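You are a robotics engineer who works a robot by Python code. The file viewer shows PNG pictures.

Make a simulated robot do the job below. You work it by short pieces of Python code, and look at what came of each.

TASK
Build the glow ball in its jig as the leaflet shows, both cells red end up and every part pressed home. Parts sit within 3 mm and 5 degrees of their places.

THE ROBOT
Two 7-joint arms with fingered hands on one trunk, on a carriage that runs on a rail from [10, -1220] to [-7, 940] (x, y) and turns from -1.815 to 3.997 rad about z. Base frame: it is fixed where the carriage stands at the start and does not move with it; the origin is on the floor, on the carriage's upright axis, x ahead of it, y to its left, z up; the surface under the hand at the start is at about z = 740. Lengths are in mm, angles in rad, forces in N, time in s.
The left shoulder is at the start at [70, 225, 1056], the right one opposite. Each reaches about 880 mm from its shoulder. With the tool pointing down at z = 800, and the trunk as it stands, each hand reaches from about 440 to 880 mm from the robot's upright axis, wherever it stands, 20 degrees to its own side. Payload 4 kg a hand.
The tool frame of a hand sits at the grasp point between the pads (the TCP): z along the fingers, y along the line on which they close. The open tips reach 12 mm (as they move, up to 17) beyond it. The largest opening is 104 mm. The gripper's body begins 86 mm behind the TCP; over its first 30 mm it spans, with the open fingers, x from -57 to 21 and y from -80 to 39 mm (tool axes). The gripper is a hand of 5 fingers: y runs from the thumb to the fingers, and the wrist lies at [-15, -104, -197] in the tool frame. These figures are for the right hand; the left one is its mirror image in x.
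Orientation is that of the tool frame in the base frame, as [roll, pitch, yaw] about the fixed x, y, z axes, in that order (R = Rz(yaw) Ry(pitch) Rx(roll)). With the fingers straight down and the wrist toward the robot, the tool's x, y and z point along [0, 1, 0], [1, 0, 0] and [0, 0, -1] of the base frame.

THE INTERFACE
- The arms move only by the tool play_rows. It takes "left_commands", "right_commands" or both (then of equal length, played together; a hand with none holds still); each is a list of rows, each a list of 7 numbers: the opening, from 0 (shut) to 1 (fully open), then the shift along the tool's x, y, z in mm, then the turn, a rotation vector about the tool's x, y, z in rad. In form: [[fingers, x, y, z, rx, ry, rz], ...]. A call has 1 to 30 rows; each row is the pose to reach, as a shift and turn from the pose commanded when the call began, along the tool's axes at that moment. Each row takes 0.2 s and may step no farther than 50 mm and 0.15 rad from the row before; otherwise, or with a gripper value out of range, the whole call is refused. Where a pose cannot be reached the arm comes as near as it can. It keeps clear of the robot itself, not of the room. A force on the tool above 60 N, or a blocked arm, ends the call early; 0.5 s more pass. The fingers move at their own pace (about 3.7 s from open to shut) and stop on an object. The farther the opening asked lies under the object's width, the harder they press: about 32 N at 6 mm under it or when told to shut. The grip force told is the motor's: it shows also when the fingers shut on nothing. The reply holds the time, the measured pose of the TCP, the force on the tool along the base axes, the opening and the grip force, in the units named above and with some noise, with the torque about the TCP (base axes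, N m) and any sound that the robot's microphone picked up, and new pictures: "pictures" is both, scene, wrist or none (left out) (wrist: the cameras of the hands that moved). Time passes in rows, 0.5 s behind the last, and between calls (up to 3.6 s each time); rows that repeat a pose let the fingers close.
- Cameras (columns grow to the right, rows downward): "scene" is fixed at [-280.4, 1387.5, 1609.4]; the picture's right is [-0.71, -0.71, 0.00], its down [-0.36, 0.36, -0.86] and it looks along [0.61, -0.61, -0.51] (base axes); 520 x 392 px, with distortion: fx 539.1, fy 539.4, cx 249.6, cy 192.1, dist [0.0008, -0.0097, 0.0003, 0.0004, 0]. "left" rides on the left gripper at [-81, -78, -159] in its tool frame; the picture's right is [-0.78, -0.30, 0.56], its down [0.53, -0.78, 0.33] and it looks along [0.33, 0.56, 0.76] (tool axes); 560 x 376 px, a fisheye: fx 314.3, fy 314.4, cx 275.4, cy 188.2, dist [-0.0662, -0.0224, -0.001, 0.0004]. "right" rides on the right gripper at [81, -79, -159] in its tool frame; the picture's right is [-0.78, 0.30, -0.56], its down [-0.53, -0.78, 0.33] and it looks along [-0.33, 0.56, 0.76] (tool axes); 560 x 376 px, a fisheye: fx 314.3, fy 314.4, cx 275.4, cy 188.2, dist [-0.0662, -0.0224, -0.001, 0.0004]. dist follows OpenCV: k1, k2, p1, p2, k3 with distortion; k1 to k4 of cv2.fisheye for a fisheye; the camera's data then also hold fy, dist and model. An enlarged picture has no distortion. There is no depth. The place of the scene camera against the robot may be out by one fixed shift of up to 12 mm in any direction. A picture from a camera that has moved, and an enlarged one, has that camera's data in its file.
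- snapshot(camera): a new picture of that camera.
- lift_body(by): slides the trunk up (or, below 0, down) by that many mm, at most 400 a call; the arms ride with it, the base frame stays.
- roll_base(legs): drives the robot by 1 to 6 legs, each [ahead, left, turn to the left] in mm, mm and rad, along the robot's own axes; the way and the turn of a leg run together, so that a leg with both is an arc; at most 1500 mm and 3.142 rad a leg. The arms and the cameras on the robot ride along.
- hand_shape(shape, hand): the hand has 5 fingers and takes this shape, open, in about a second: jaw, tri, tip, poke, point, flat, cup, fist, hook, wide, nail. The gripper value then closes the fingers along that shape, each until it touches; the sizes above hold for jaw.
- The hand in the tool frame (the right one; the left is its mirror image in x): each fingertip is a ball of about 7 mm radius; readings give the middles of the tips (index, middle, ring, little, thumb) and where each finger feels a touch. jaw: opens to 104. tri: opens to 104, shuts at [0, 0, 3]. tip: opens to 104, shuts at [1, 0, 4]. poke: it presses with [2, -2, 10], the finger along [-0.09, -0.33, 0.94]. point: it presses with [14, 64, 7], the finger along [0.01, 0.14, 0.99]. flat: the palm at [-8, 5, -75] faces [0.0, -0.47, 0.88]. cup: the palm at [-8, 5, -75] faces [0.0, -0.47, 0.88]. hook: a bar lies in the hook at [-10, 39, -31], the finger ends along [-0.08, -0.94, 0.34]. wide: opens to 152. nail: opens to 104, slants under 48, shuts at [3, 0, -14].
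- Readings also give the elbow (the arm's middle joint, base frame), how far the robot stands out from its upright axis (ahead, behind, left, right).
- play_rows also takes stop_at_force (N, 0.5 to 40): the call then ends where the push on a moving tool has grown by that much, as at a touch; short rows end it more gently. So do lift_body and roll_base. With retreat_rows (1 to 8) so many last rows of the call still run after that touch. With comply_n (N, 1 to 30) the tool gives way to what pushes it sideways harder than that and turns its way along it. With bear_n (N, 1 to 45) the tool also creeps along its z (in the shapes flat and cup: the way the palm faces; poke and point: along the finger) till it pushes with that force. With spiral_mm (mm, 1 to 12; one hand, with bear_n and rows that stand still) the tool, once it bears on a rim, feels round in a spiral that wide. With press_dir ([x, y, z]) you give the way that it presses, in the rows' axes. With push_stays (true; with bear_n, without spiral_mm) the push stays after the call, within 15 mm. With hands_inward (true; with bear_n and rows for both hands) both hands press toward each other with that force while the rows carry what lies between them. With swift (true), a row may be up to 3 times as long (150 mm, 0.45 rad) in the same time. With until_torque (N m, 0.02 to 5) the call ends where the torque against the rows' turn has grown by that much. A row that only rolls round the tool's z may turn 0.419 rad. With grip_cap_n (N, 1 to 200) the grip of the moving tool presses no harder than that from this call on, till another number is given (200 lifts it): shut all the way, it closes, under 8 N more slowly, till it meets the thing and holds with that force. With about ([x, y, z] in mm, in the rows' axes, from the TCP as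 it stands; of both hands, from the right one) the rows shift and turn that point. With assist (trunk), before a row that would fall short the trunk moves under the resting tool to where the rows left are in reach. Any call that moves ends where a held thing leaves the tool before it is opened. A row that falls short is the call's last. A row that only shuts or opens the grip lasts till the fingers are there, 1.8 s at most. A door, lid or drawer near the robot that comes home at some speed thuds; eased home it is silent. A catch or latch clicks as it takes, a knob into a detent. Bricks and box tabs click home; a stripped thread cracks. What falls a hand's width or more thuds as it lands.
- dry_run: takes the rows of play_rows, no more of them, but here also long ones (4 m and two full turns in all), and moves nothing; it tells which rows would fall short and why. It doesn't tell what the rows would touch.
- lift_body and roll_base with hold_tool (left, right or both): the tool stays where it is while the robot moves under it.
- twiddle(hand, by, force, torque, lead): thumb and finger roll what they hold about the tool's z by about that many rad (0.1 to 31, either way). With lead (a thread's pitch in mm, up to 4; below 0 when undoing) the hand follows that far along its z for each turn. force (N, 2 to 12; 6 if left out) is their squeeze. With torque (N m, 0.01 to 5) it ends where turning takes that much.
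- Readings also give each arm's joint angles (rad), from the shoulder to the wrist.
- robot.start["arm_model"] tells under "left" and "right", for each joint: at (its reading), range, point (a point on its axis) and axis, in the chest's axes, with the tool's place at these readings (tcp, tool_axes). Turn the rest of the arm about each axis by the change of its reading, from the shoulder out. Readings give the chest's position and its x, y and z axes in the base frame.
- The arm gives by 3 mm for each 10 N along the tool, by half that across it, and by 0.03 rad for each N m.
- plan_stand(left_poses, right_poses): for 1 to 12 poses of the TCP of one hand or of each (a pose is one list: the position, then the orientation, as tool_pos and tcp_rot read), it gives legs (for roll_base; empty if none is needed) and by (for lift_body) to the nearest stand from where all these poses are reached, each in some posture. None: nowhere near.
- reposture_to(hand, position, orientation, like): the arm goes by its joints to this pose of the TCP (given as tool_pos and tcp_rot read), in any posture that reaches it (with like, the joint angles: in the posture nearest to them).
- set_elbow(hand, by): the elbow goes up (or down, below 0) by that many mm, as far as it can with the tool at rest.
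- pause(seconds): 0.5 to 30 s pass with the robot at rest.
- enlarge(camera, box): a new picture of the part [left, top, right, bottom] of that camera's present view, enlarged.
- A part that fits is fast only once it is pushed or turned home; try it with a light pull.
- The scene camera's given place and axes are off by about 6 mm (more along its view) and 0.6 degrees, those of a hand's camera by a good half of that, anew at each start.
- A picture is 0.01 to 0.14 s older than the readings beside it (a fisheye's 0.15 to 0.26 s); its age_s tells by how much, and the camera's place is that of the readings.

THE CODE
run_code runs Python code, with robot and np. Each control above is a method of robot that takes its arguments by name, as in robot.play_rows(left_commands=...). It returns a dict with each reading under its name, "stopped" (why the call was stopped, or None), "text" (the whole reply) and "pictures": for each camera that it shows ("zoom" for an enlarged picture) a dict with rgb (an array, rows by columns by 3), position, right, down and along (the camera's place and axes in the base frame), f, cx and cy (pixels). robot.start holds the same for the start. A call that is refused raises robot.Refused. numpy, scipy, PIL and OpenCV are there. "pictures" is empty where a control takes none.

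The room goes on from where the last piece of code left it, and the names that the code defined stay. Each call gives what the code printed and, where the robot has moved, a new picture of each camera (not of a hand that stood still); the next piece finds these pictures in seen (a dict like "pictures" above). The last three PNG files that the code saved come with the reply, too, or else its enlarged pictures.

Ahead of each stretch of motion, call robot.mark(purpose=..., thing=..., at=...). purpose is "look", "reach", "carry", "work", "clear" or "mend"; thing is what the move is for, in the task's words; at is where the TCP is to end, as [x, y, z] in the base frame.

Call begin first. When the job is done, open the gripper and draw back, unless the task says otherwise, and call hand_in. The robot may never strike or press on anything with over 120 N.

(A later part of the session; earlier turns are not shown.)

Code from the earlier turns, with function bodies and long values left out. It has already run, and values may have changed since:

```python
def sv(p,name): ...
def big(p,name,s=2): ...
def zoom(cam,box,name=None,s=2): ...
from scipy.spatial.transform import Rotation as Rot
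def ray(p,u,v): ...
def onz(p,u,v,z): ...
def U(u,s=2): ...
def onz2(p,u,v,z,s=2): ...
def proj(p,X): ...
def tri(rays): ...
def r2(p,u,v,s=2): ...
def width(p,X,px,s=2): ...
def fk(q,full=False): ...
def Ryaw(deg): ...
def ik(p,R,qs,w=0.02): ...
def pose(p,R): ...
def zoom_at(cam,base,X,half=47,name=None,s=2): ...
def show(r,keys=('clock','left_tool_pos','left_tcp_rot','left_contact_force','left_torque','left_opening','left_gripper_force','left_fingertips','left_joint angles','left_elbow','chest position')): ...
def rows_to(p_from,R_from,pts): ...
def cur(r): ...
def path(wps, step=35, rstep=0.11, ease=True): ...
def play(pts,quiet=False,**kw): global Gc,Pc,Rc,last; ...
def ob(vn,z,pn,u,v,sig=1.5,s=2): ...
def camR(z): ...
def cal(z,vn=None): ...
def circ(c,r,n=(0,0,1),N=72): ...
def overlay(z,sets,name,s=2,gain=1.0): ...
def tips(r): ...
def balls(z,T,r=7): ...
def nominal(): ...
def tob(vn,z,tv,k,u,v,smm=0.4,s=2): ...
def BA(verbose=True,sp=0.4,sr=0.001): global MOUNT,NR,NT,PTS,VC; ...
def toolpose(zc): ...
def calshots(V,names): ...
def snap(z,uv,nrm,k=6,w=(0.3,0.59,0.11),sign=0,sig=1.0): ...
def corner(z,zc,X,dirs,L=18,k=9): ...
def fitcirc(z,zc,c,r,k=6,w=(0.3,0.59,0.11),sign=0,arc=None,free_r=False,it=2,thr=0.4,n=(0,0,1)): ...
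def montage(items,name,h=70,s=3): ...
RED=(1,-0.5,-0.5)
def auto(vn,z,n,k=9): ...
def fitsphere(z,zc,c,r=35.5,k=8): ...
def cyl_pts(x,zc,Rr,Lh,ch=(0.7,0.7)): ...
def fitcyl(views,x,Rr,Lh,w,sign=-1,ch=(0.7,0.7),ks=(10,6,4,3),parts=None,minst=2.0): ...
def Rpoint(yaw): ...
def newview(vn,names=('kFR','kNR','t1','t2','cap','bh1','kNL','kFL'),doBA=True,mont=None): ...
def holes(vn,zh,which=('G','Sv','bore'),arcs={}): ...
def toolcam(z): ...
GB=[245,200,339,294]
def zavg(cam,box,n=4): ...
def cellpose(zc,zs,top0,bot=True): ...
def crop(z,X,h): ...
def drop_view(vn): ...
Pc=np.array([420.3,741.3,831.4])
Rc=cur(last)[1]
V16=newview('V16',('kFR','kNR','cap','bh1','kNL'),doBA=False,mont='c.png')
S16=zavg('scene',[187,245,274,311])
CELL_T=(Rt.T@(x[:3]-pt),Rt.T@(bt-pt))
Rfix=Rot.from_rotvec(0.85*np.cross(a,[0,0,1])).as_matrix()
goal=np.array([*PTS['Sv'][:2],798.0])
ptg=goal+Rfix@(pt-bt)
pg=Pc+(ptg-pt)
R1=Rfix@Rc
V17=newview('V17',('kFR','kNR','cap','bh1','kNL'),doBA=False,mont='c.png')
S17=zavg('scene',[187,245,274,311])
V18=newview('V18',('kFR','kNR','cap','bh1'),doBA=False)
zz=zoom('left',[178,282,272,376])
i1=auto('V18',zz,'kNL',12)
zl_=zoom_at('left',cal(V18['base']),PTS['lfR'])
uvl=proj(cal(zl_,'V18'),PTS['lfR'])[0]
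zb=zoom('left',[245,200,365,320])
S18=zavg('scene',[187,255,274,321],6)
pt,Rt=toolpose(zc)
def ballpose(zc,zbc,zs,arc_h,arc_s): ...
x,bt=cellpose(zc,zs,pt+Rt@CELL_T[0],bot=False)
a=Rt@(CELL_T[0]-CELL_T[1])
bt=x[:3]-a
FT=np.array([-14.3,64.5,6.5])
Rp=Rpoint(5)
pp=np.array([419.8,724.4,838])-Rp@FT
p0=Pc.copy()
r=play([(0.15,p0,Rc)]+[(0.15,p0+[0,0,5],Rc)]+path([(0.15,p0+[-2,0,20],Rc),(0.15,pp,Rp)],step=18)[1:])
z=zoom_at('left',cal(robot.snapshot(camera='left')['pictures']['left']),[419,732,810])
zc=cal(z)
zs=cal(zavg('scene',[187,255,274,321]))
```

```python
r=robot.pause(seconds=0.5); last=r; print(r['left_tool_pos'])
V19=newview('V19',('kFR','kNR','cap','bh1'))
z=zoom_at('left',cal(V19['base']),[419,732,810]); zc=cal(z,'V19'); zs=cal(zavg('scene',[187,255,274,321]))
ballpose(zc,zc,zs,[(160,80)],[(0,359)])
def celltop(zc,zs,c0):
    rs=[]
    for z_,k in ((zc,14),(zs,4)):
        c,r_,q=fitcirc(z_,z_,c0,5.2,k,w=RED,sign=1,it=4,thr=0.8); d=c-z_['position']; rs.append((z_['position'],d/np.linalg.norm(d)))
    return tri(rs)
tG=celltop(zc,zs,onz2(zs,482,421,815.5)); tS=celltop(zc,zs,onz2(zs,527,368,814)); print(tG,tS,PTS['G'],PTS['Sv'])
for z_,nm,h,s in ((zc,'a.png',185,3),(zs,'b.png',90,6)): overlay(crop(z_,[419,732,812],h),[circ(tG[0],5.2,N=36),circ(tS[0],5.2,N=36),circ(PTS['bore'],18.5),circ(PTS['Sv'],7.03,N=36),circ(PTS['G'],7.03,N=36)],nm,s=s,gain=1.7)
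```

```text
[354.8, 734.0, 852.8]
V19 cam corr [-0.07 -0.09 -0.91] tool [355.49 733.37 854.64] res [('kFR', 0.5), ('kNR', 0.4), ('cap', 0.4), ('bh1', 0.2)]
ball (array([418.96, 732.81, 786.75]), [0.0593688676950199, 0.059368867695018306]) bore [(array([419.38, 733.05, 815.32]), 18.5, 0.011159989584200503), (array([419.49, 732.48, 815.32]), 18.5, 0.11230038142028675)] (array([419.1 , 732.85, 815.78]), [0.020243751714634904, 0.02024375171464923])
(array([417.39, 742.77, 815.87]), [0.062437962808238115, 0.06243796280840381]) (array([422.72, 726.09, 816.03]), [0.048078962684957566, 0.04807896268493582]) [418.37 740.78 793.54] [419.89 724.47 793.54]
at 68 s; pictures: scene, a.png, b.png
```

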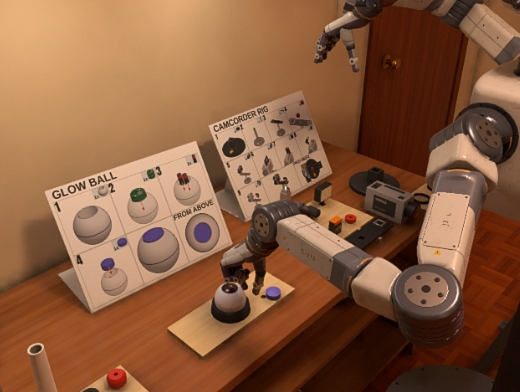

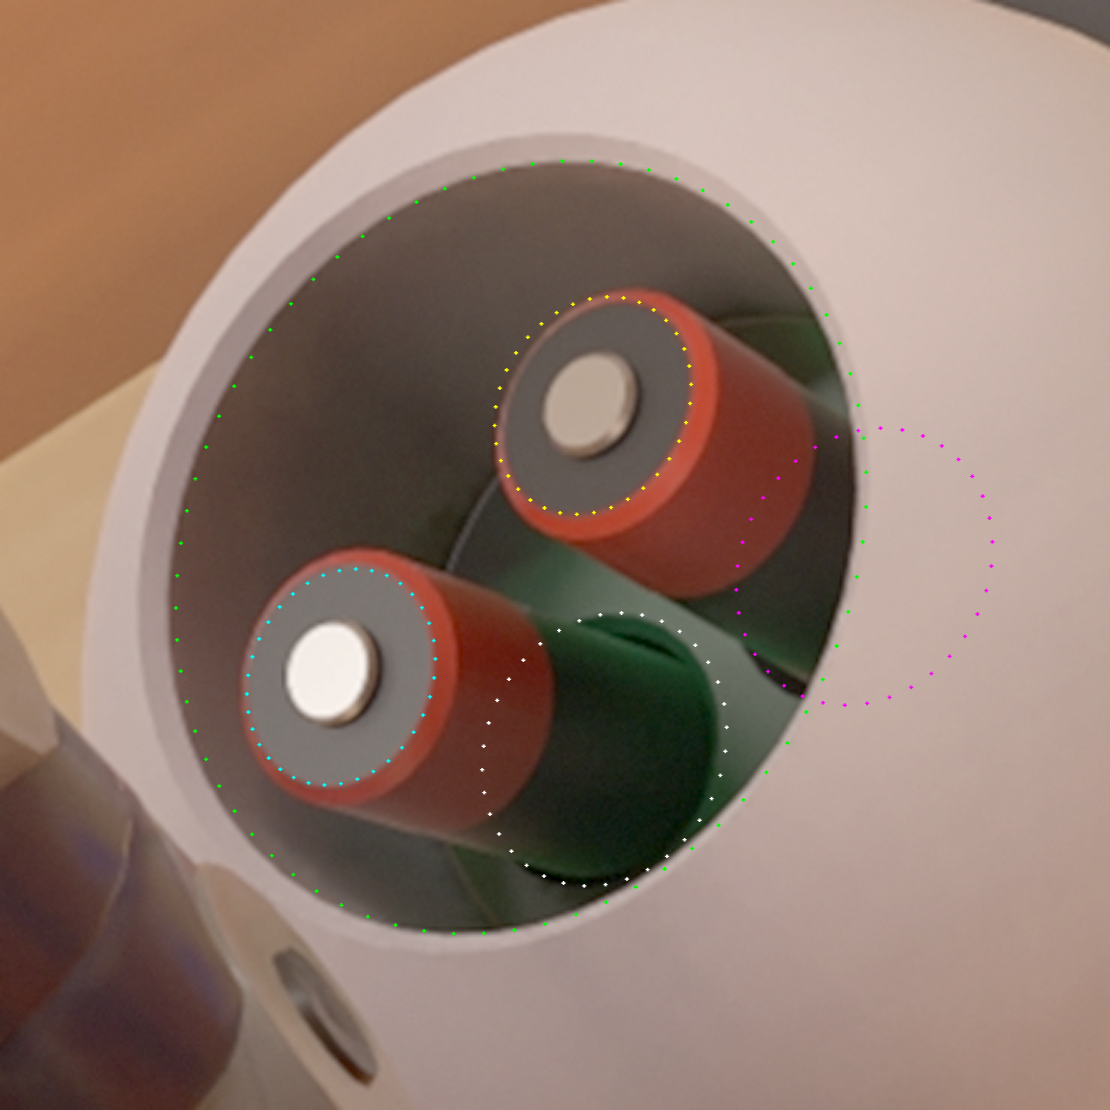

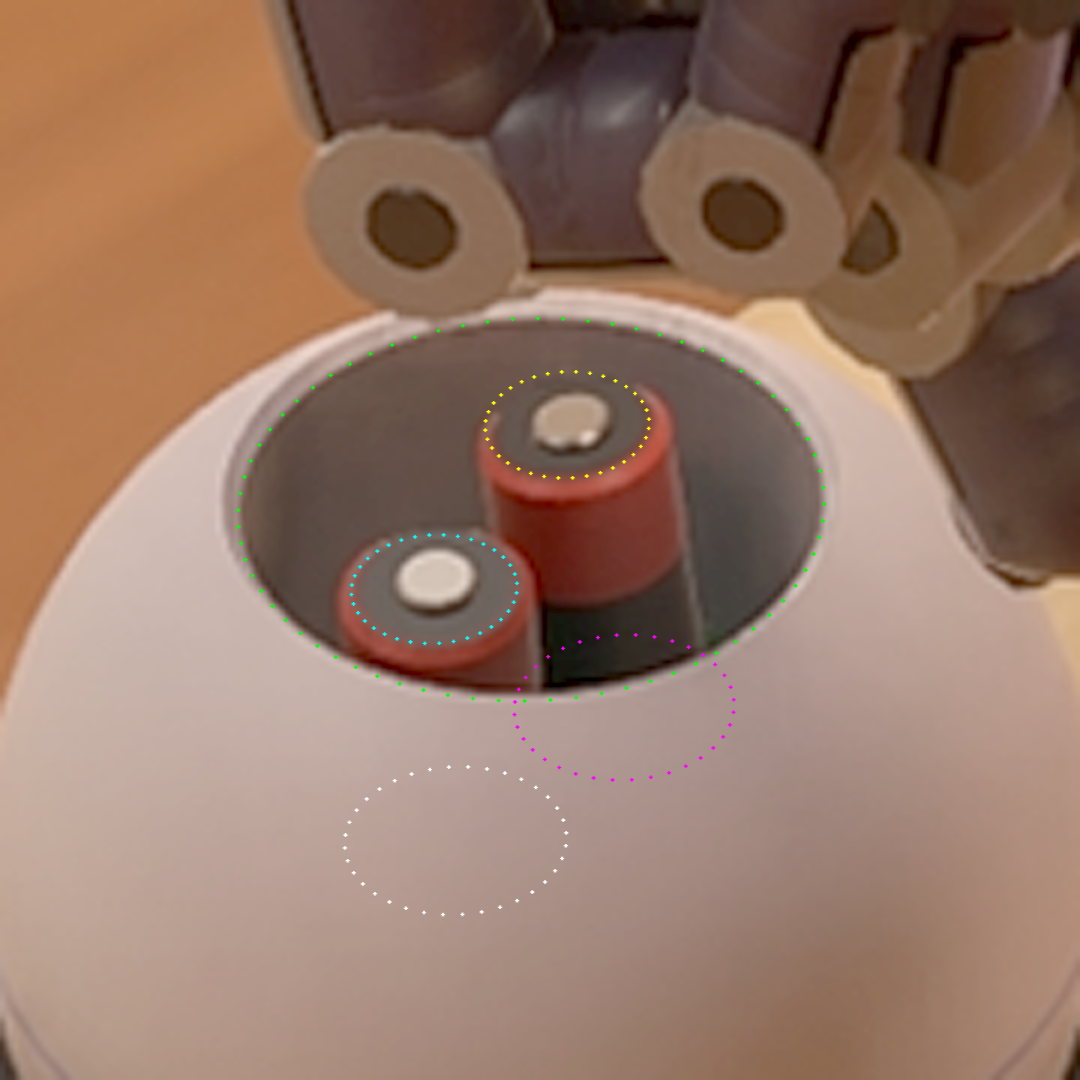

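```python
robot.mark(purpose='reach',thing='second cell in the core, to press it home',at=[358,735,833])
r=robot.hand_shape(shape='point',hand='left'); last=r; print(r['left_fingertips'],r['left_tool_pos'],r['left_tcp_rot'])
ptn=np.array([355.1,733.7,853.5]); Rn=cur(r)[1]
tipc=ptn+Rn@np.array([-14.2,63.7,-0.3]); print(tipc,tips(r)[0])
OFF=Pc-(tipc-[0,0,6.8])     # command = fingertip underside + OFF
way=[[421.8,725.8,829],[422.6,726.2,821],[422.6,726.2,817.5],[422.0,726.0,815.8],[420.5,725.4,814.3],[419.3,725.0,812.3],[418.9,725.0,810]]
way+=[[418.7-0.04*(808-h),725.0,h] for h in (807.5,805,802.5,800,797.5,795,793,791.5,791.5,791.5)]
robot.mark(purpose='work',thing='press the second cell home',at=[float(v) for v in np.array([419.9,725,802])+OFF])
r=play([(0.47,np.array(w)+OFF,Rc) for w in way],stop_at_force=22,grip_cap_n=12)
print(tips(r)[0])
z=cal(zoom_at('left',cal(robot.snapshot(camera='left')['pictures']['left']),[419,732,810],50)); overlay(z,[circ(PTS['bore'],18.5)],'a.png',gain=1.6)
zs=cal(zoom('scene',[187,260,274,326])); overlay(zs,[circ(PTS['ball2'],36)],'b.png',gain=1.3)
```

```text
[[-14.3, 65.3, -2.0], [8.7, -7.7, -52.4], [24.8, -11.2, -58.8], [37.1, -10.5, -60.1], [-19.9, 33.8, -26.9]] [354.8, 734.0, 852.9] [-3.005, -0.008, 1.656]
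[419.22 724.99 845.01] [420.74 725.34 845.88]
stopped: None
clock: 73.7
left_tool_pos: [356.9, 734.3, 811.8]
left_tcp_rot: [-3.027, -0.005, 1.656]
left_contact_force: [0.0, -0.5, 10.4]
left_mean force: [-0.86, -0.46, 10.2]
left_torque: [-0.06, -0.72, -0.06]
left_opening: 0.1
left_gripper_force: 0.2
left_shape: point
left_fingertips: [[-13.8, 63.9, -1.7], [9.4, -7.1, -57.1], [25.2, -9.1, -62.8], [37.8, -8.8, -66.3], [-16.9, 30.8, -27.1]]
left_touch: [[-14.4, 66.3, 3.9], -, -, -, -]
left_joint angles: [-0.801, 1.014, 0.585, 2.018, 0.981, -0.965, 0.23]
left_elbow: [-43.8, 756.9, 1054.5]
left joints allow a turn about the tool's z of: [3.316, -2.443]
robot x, y, heading: [-1.0, 232.4, -0.003]
chest position: [-3.5, 234.5, 1187.6]
heard: snap
cmd [354.68 733.06 806.9 ] meas-cmd [2.22 1.24 4.9 ] rot(mrad) [ -2.76 -26.22  -1.55]
[421.52 726.   806.11]
at 74 s; pictures: scene, left, a.png, b.png
```

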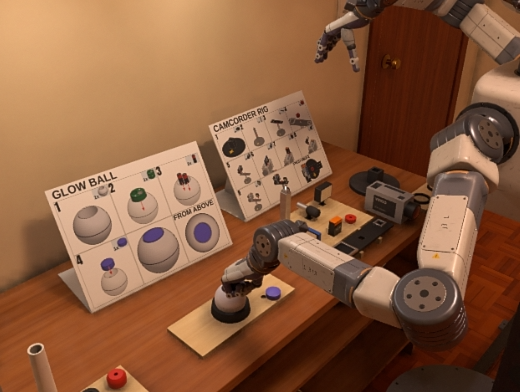

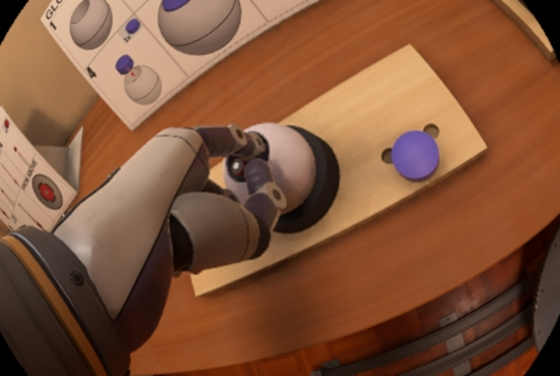

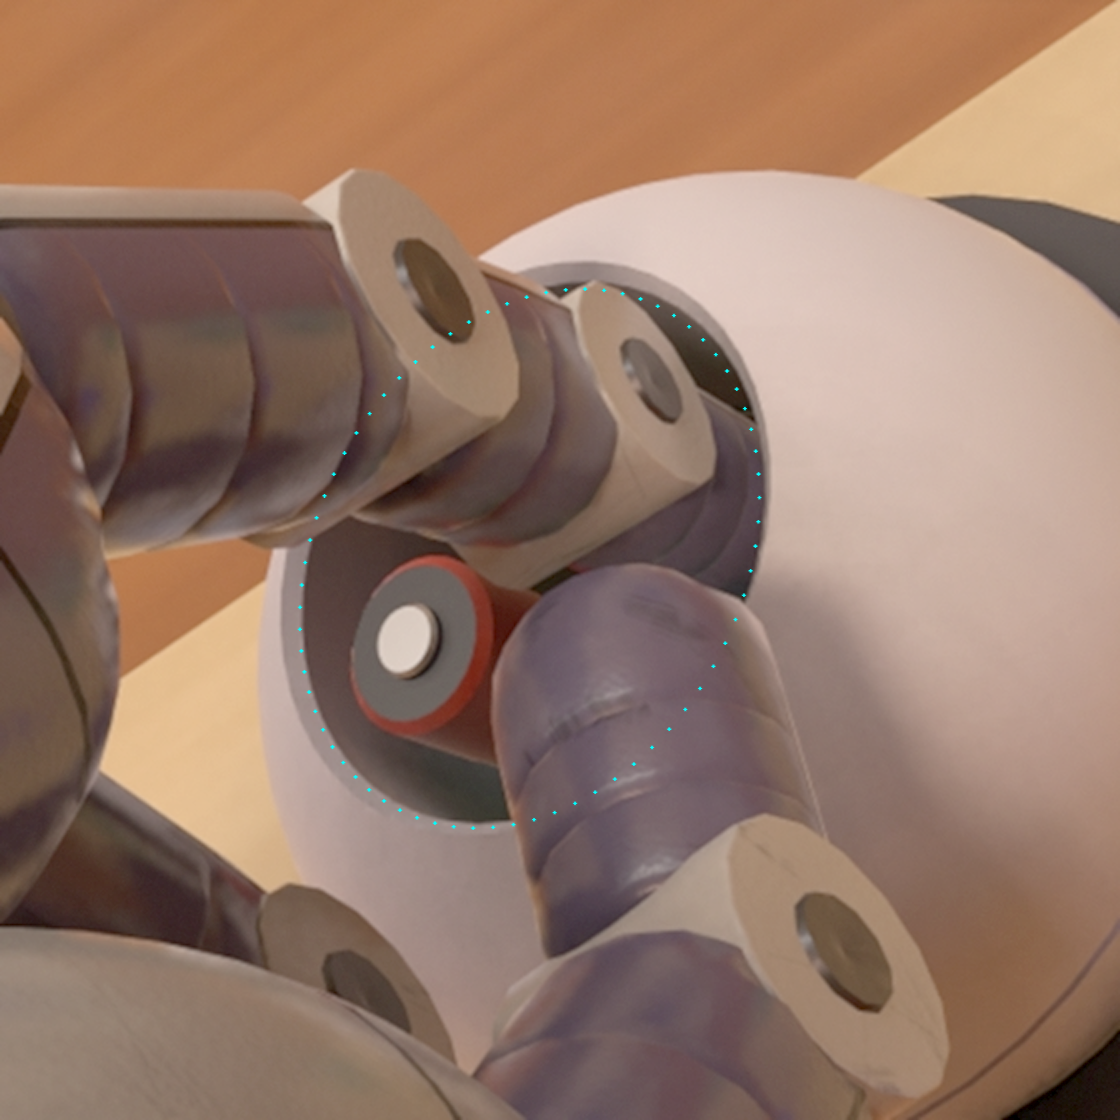

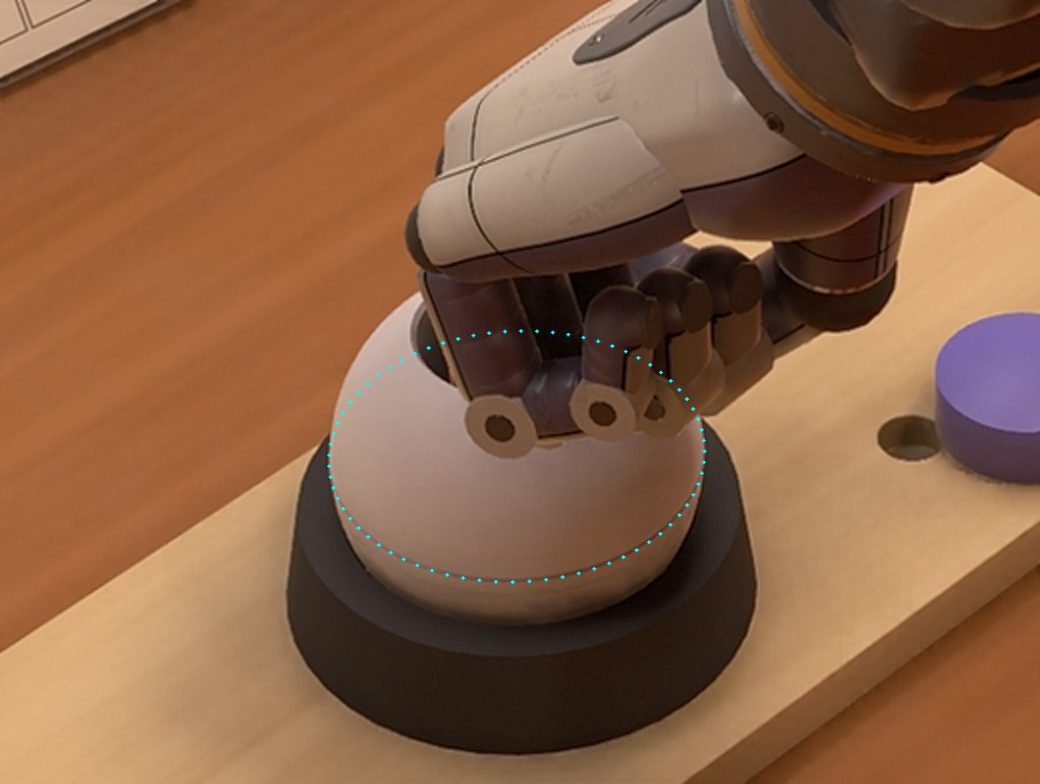

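```python
OFF2=OFF+[-0.8,-0.7,0]
robot.mark(purpose='work',thing='press the first cell home',at=[float(v) for v in np.array([418.3,740.2,802])+OFF2])
way=[[419.5,725.5,802],[420,725.5,814],[420,726.5,822],[418.8,733.5,825.5],[417.5,741,824.5],[417.3,742.5,820.5],[417.3,742.5,817.5],[417.4,742.1,815.8],[417.7,741.0,814.3],[417.8,740.3,812.3],[417.7,740.2,810]]
way+=[[417.6-0.05*(808-h),740.2,h] for h in (807.5,805,802.5,800,797.5,795,793,791.5,791.5)]
r=play([(0.47,np.array(w)+OFF2,Rc) for w in way],stop_at_force=22)
print(tips(r)[0])
z=cal(zoom_at('left',cal(robot.snapshot(camera='left')['pictures']['left']),[419,732,810],50)); overlay(z,[circ(PTS['bore'],18.5)],'a.png',gain=1.6)
zs=cal(zoom('scene',[187,260,274,326])); overlay(zs,[circ(PTS['ball2'],36)],'b.png',gain=1.3)
```

```text
stopped: None
clock: 79.1
left_tool_pos: [355.8, 748.2, 813.1]
left_tcp_rot: [-3.031, -0.007, 1.655]
left_contact_force: [-2.2, 0.0, 12.5]
left_torque: [-0.09, -0.77, 0.01]
left_opening: 95.9
left_gripper_force: 0.1
left_shape: point
left_fingertips: [[-13.5, 61.9, 0.1], [9.4, -7.1, -57.1], [25.2, -9.1, -62.8], [37.8, -8.8, -66.3], [-16.9, 30.8, -27.1]]
left_touch: [[-13.1, 66.4, 4.8], -, -, -, -]
left_joint angles: [-0.815, 1.011, 0.614, 1.983, 1.021, -0.953, 0.176]
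left_elbow: [-44.4, 756.6, 1058.8]
left joints allow a turn about the tool's z of: [3.316, -2.443]
robot x, y, heading: [-1.0, 232.4, -0.003]
chest position: [-4.0, 234.3, 1187.3]
heard: snap
cmd [352.61 747.56 806.9 ] meas-cmd [3.19 0.64 6.2 ] rot(mrad) [ -0.44 -30.04  -2.61]
[418.22 739.97 806.07]
at 79 s; pictures: scene, left, a.png, b.png
```

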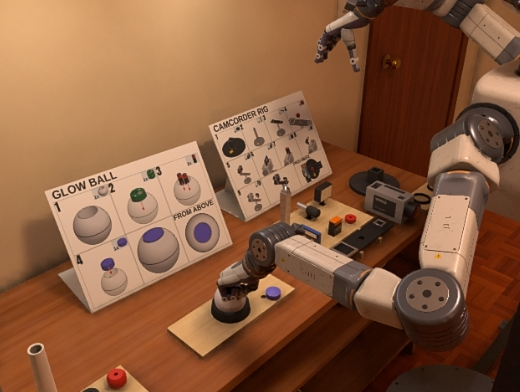

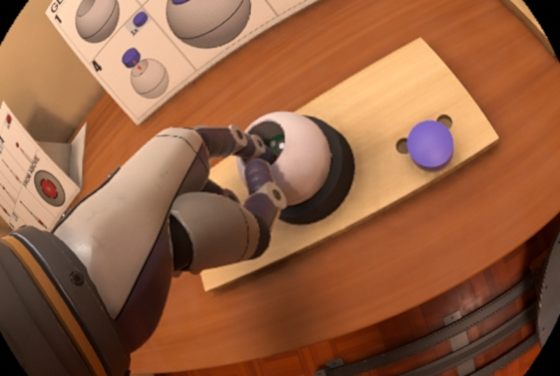

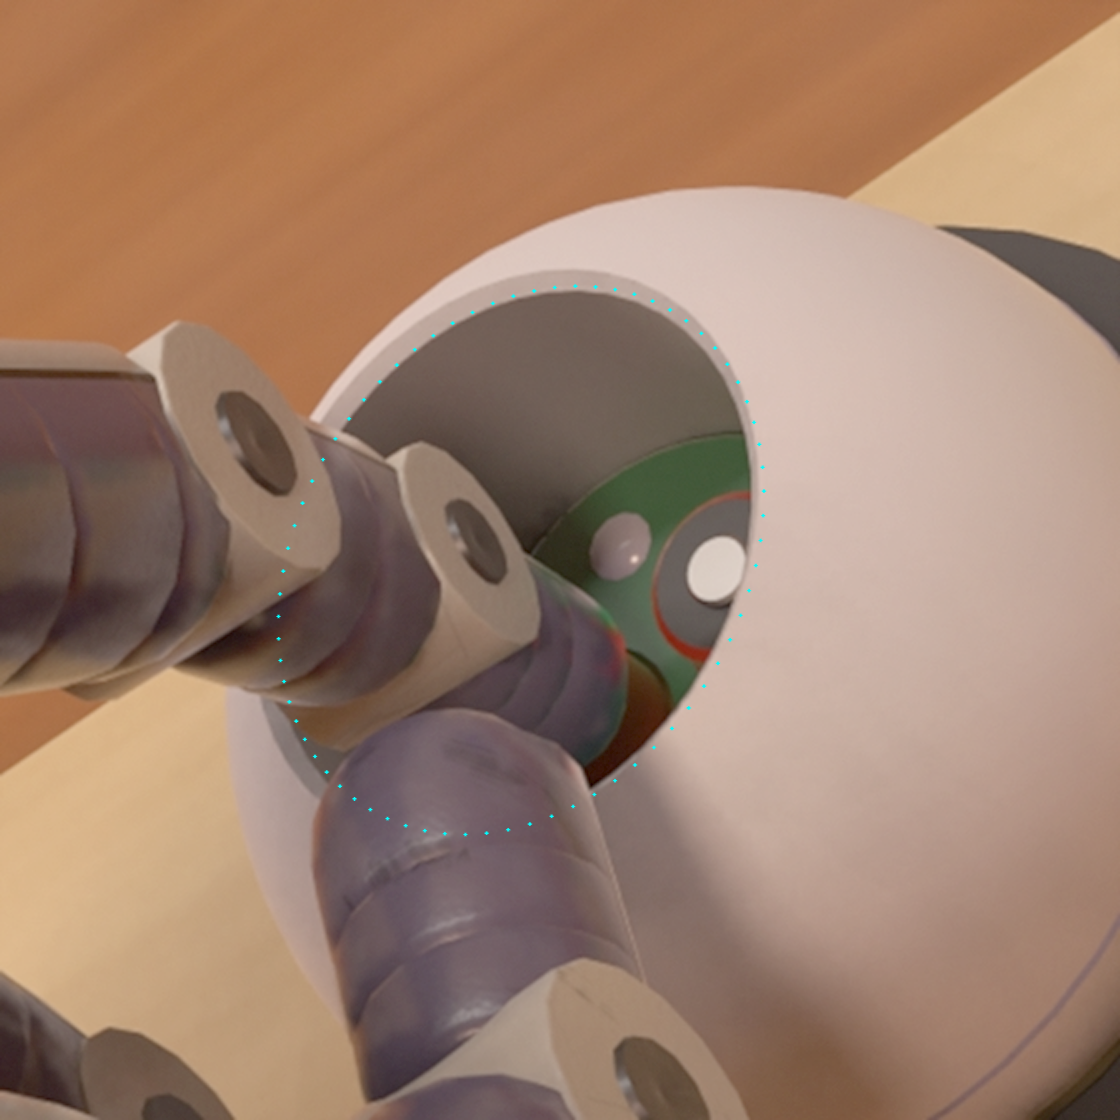

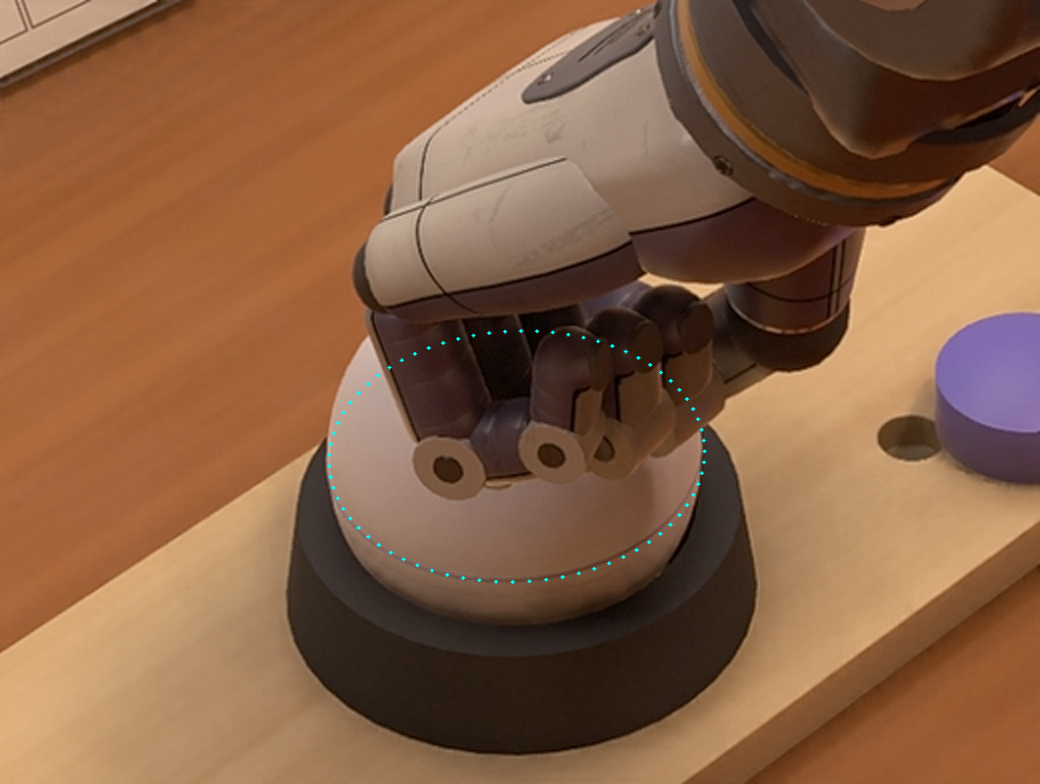

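```python
robot.mark(purpose='clear',thing='cells',at=[372,690,856])
r=play(path([(0.47,Pc+[0.8,0,12],Rc),(0.47,Pc+[1,-1,38],Rc),(0.47,[360,728,858],Rc),(0.47,[372,690,856],Ryaw(10))],step=22))
robot.mark(purpose='reach',thing='purple cap',at=[381,629.7,767])
r=robot.hand_shape(shape='tri',hand='left'); last=r; print(r['left_fingertips'],r['left_tool_pos'])
V20=newview('V20',('kFR','kNR','cap','bh1'),mont='c.png')
z=zoom_at('left',cal(V20['base']),[419,732,810]); zc=cal(z,'V20'); zs=cal(zavg('scene',[187,255,274,321]))
cs=[circ([*PTS[n][:2],800.5],5.2,N=30) for n in ('G','Sv')]+[circ(PTS['bore'],18.5),circ(PTS['ball2'],36)]
overlay(zc,cs,'a.png',gain=1.6); overlay(zs,cs,'b.png',gain=1.4); print(PTS['cap'])
```

```text
stopped: None
clock: 80.8
left_tool_pos: [371.5, 691.7, 853.6]
left_tcp_rot: [3.139, -0.002, 1.743]
left_contact_force: [0.3, -0.4, -0.1]
left_torque: [0.02, -0.01, -0.03]
left_opening: 0.0
left_gripper_force: 0.0
left_shape: point
left_fingertips: [[-13.5, 61.9, 0.1], [9.4, -7.1, -57.1], [25.2, -9.1, -62.8], [37.8, -8.8, -66.3], [-16.9, 30.8, -27.1]]
left_joint angles: [-0.775, 0.967, 0.604, 2.224, 0.791, -1.04, 0.49]
left_elbow: [-52.3, 751.5, 1045.3]
left joints allow a turn about the tool's z of: [3.665, -1.222]
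robot x, y, heading: [-1.0, 232.4, -0.003]
chest position: [-1.7, 237.5, 1187.1]
cmd [372. 690. 856.] meas-cmd [-0.5  1.7 -2.4] rot(mrad) [ 2.42 -2.21 -2.33]
[[-9.8, 57.8, 2.6], [9.0, 50.0, 4.5], [24.5, -9.1, -57.9], [36.1, -9.3, -64.1], [-1.0, -55.0, 2.8]] [371.5, 691.9, 853.5]
V20 cam corr [0.27 0.43 0.22] tool [372.03 690.78 854.8 ] res [('kFR', 0.1), ('kNR', 0.2), ('cap', 0.1), ('bh1', 0.2)]
[380.23 629.62 767.01]
at 82 s; pictures: scene, left, c.png, a.png, b.png
```

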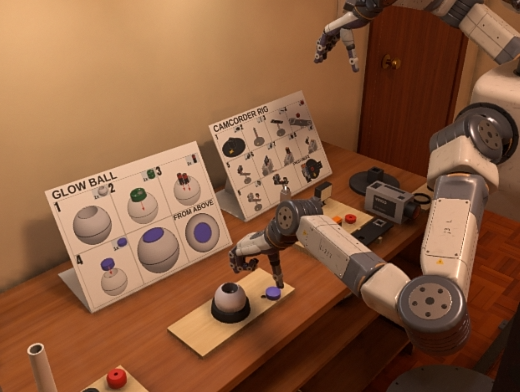

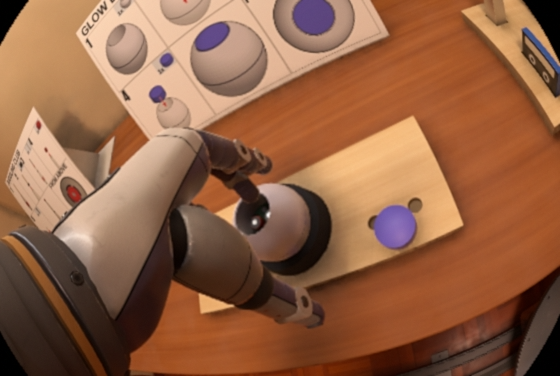

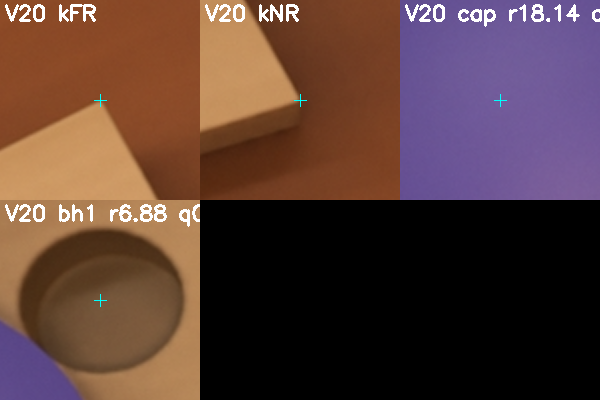

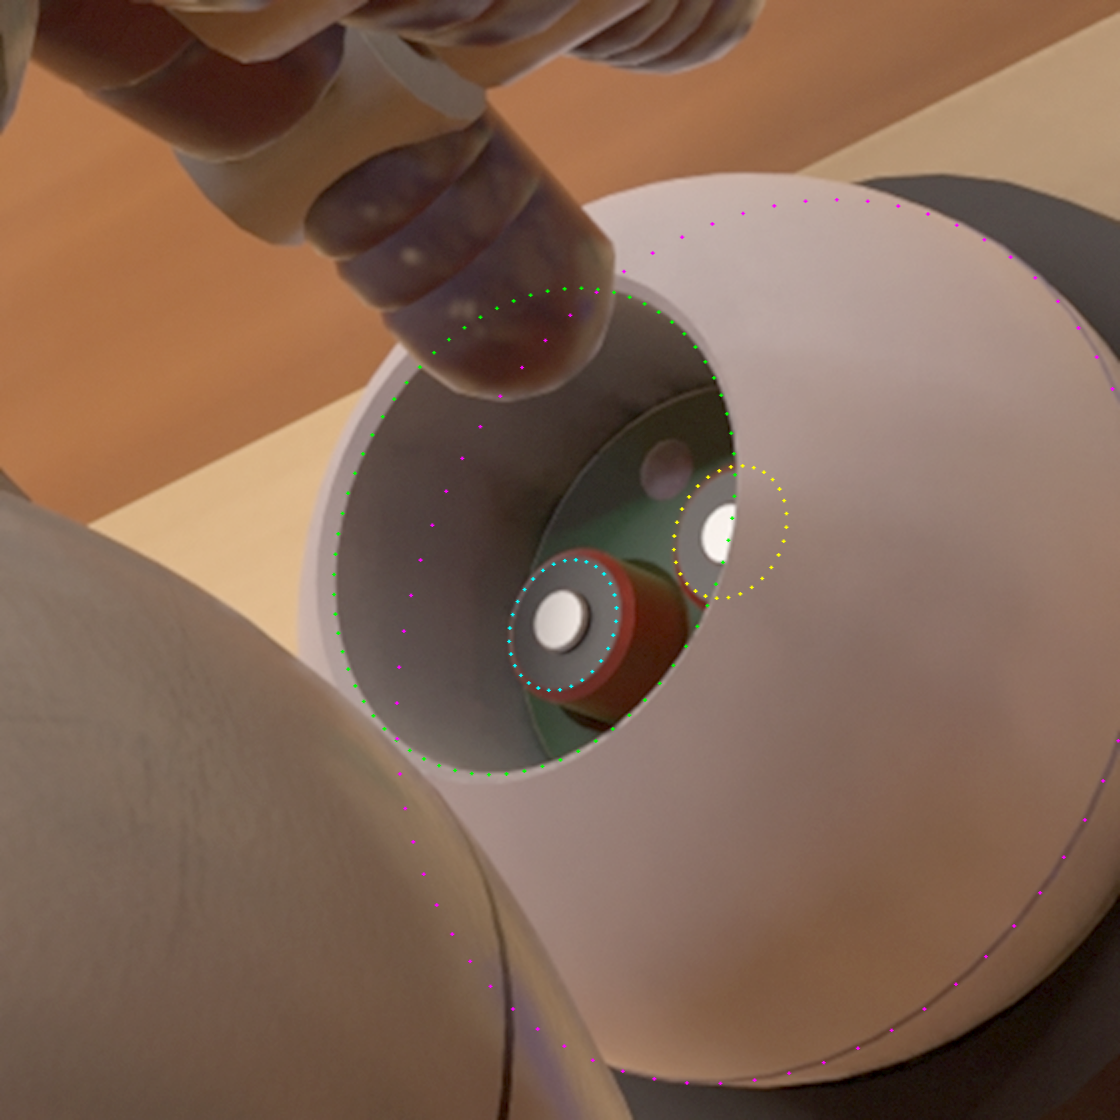

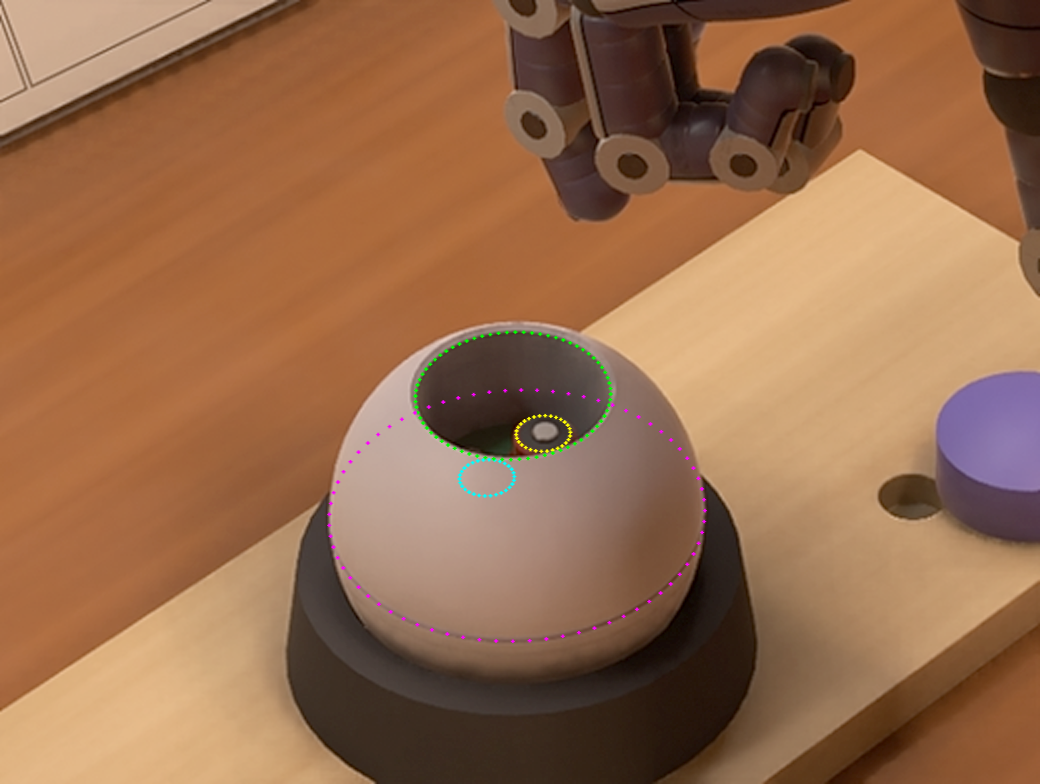

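```python
Gc=1.0
pts=path([(0.5,[378,642,828],Ryaw(10)),(0.5,[381.0,628.8,785],Ryaw(10))],step=14)
r=play(pts)
V21=newview('V21',('kFR','kNR','bh1','cap'),mont='c.png',doBA=False)
z=zoom('left',[245,195,365,315]); zc=cal(z); pt,Rt=toolpose(zc); c0=Rt.T@(PTS['cap']-pt); print(pt,c0)
zt=toolcam(z); c,r_,q=fitcirc(z,zt,c0,18.2,10,w=(0,0,1),free_r=True,it=4); print(c,r_,q)
T=np.array(last['left_fingertips'])[[0,1,4]]
overlay(zt,balls(zt,T[:2],6.8)+balls(zt,T[2:],7.8)+[circ(c+[0,0,h],18.2) for h in (0,13)],'a.png',gain=1.6)
```

```text
stopped: None
clock: 84.1
left_tool_pos: [380.3, 630.7, 785.4]
left_tcp_rot: [3.139, -0.002, 1.743]
left_contact_force: [0.0, 0.2, 0.3]
left_torque: [-0.04, -0.04, 0.02]
left_opening: 50.7
left_gripper_force: 0.0
left_shape: tri
left_fingertips: [[-9.0, 33.2, 4.0], [9.2, 33.0, 3.9], [25.3, -6.8, -54.3], [35.6, -7.8, -62.3], [0.0, -33.7, 3.6]]
left_joint angles: [-0.572, 0.92, 0.183, 2.206, 0.466, -1.011, 0.686]
left_elbow: [-25.8, 735.6, 1006.4]
left joints allow a turn about the tool's z of: [0.698, -1.92]
robot x, y, heading: [-1.0, 232.4, -0.003]
chest position: [-1.8, 236.7, 1186.9]
cmd [381.  628.8 785. ] meas-cmd [-0.7  1.9  0.4] rot(mrad) [ 2.42 -2.21 -2.33]
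[381.37 629.17 784.63] [ 0.62 -1.08 17.62]
[ 0.2  -1.32 17.62] 18.054931879999668 0.05660762533942787
at 84 s; pictures: scene, left, c.png, a.png
```

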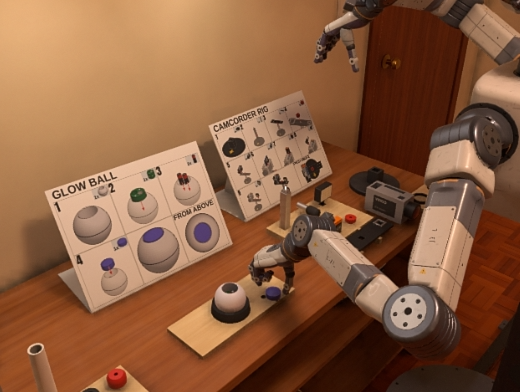

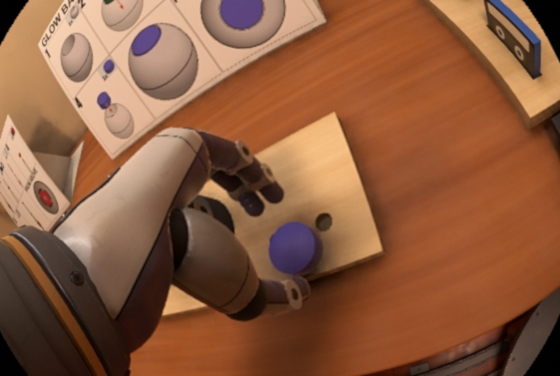

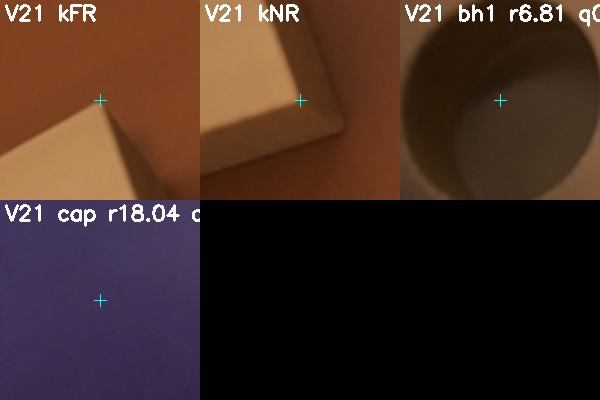

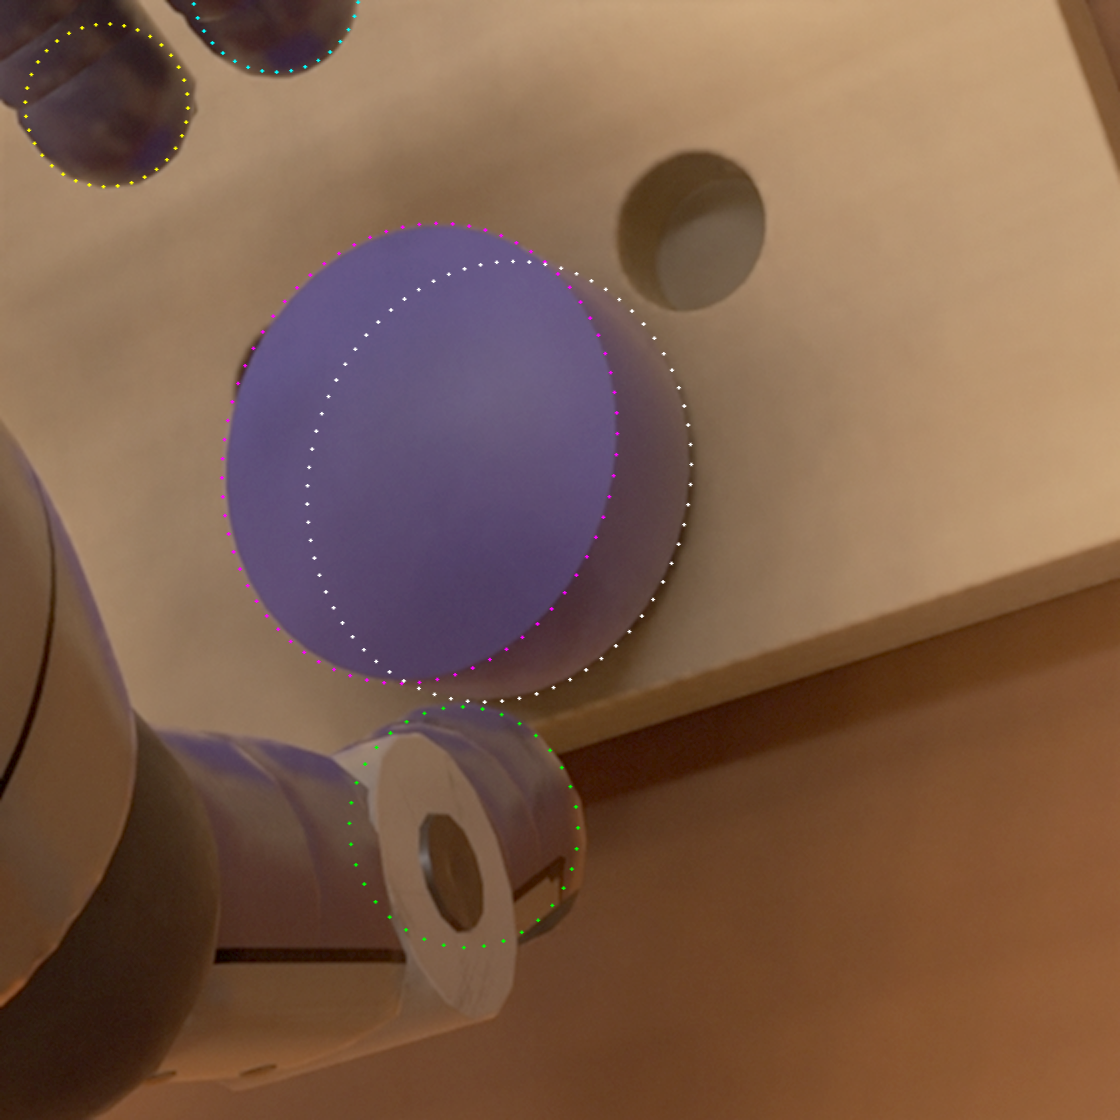

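```python
drop_view('V21')
pg=Pc+Rc@[0.3,-1.2,18.3]
r=play([(0.5,pg+[0,0,h],Rc) for h in (13,6.5,2,0)]+[(0,pg,Rc)],grip_cap_n=8)
z=zoom('left',[225,185,345,305]); zc=cal(z); pt,Rt=toolpose(zc); c0=Rt.T@(PTS['cap']-pt); print(pt,c0)
zt=toolcam(z); c,r_,q=fitcirc(z,zt,c0,18.2,10,w=(0,0,1),free_r=True,it=4); print(c,r_,q)
overlay(zt,[circ(c+[0,0,h],18.2) for h in (0,13)],'a.png',gain=1.6)
zs=cal(zoom('scene',[225,250,312,316])); overlay(zs,[circ(PTS['cap']-[0,0,h],18.2,N=36) for h in (0,13)],'b.png',gain=1.4)
```

```text
stopped: None
clock: 86.8
left_tool_pos: [379.5, 630.3, 767.1]
left_tcp_rot: [3.139, 0.0, 1.743]
left_contact_force: [0.8, -0.3, 0.7]
left_torque: [-0.05, 0.01, -0.02]
left_opening: 28.8
left_gripper_force: 7.7
left_shape: tri
left_fingertips: [[-9.1, 22.4, 3.8], [9.1, 22.2, 3.9], [25.1, -6.0, -60.1], [35.2, -7.8, -66.5], [0.0, -24.9, 2.9]]
left_touch: [[-7.3, 17.5, 4.3], [6.9, 18.3, 4.4], -, -, [0.3, -17.7, 3.0]]
left_joint angles: [-0.564, 0.892, 0.145, 2.166, 0.429, -0.972, 0.675]
left_elbow: [-27.9, 730.0, 999.5]
left joints allow a turn about the tool's z of: [0.698, -1.92]
robot x, y, heading: [-1.0, 232.4, -0.003]
chest position: [-1.8, 236.7, 1186.9]
cmd [379.77 628.89 766.7 ] meas-cmd [-0.27  1.41  0.4 ] rot(mrad) [ 0.45 -2.55 -2.33]
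[380.51 629.73 766.59] [-0.07 -0.29 -0.42]
[-0.08 -0.06 -0.42] 18.180705623596968 0.03337716016370962
at 87 s; pictures: scene, left, a.png, b.png
```

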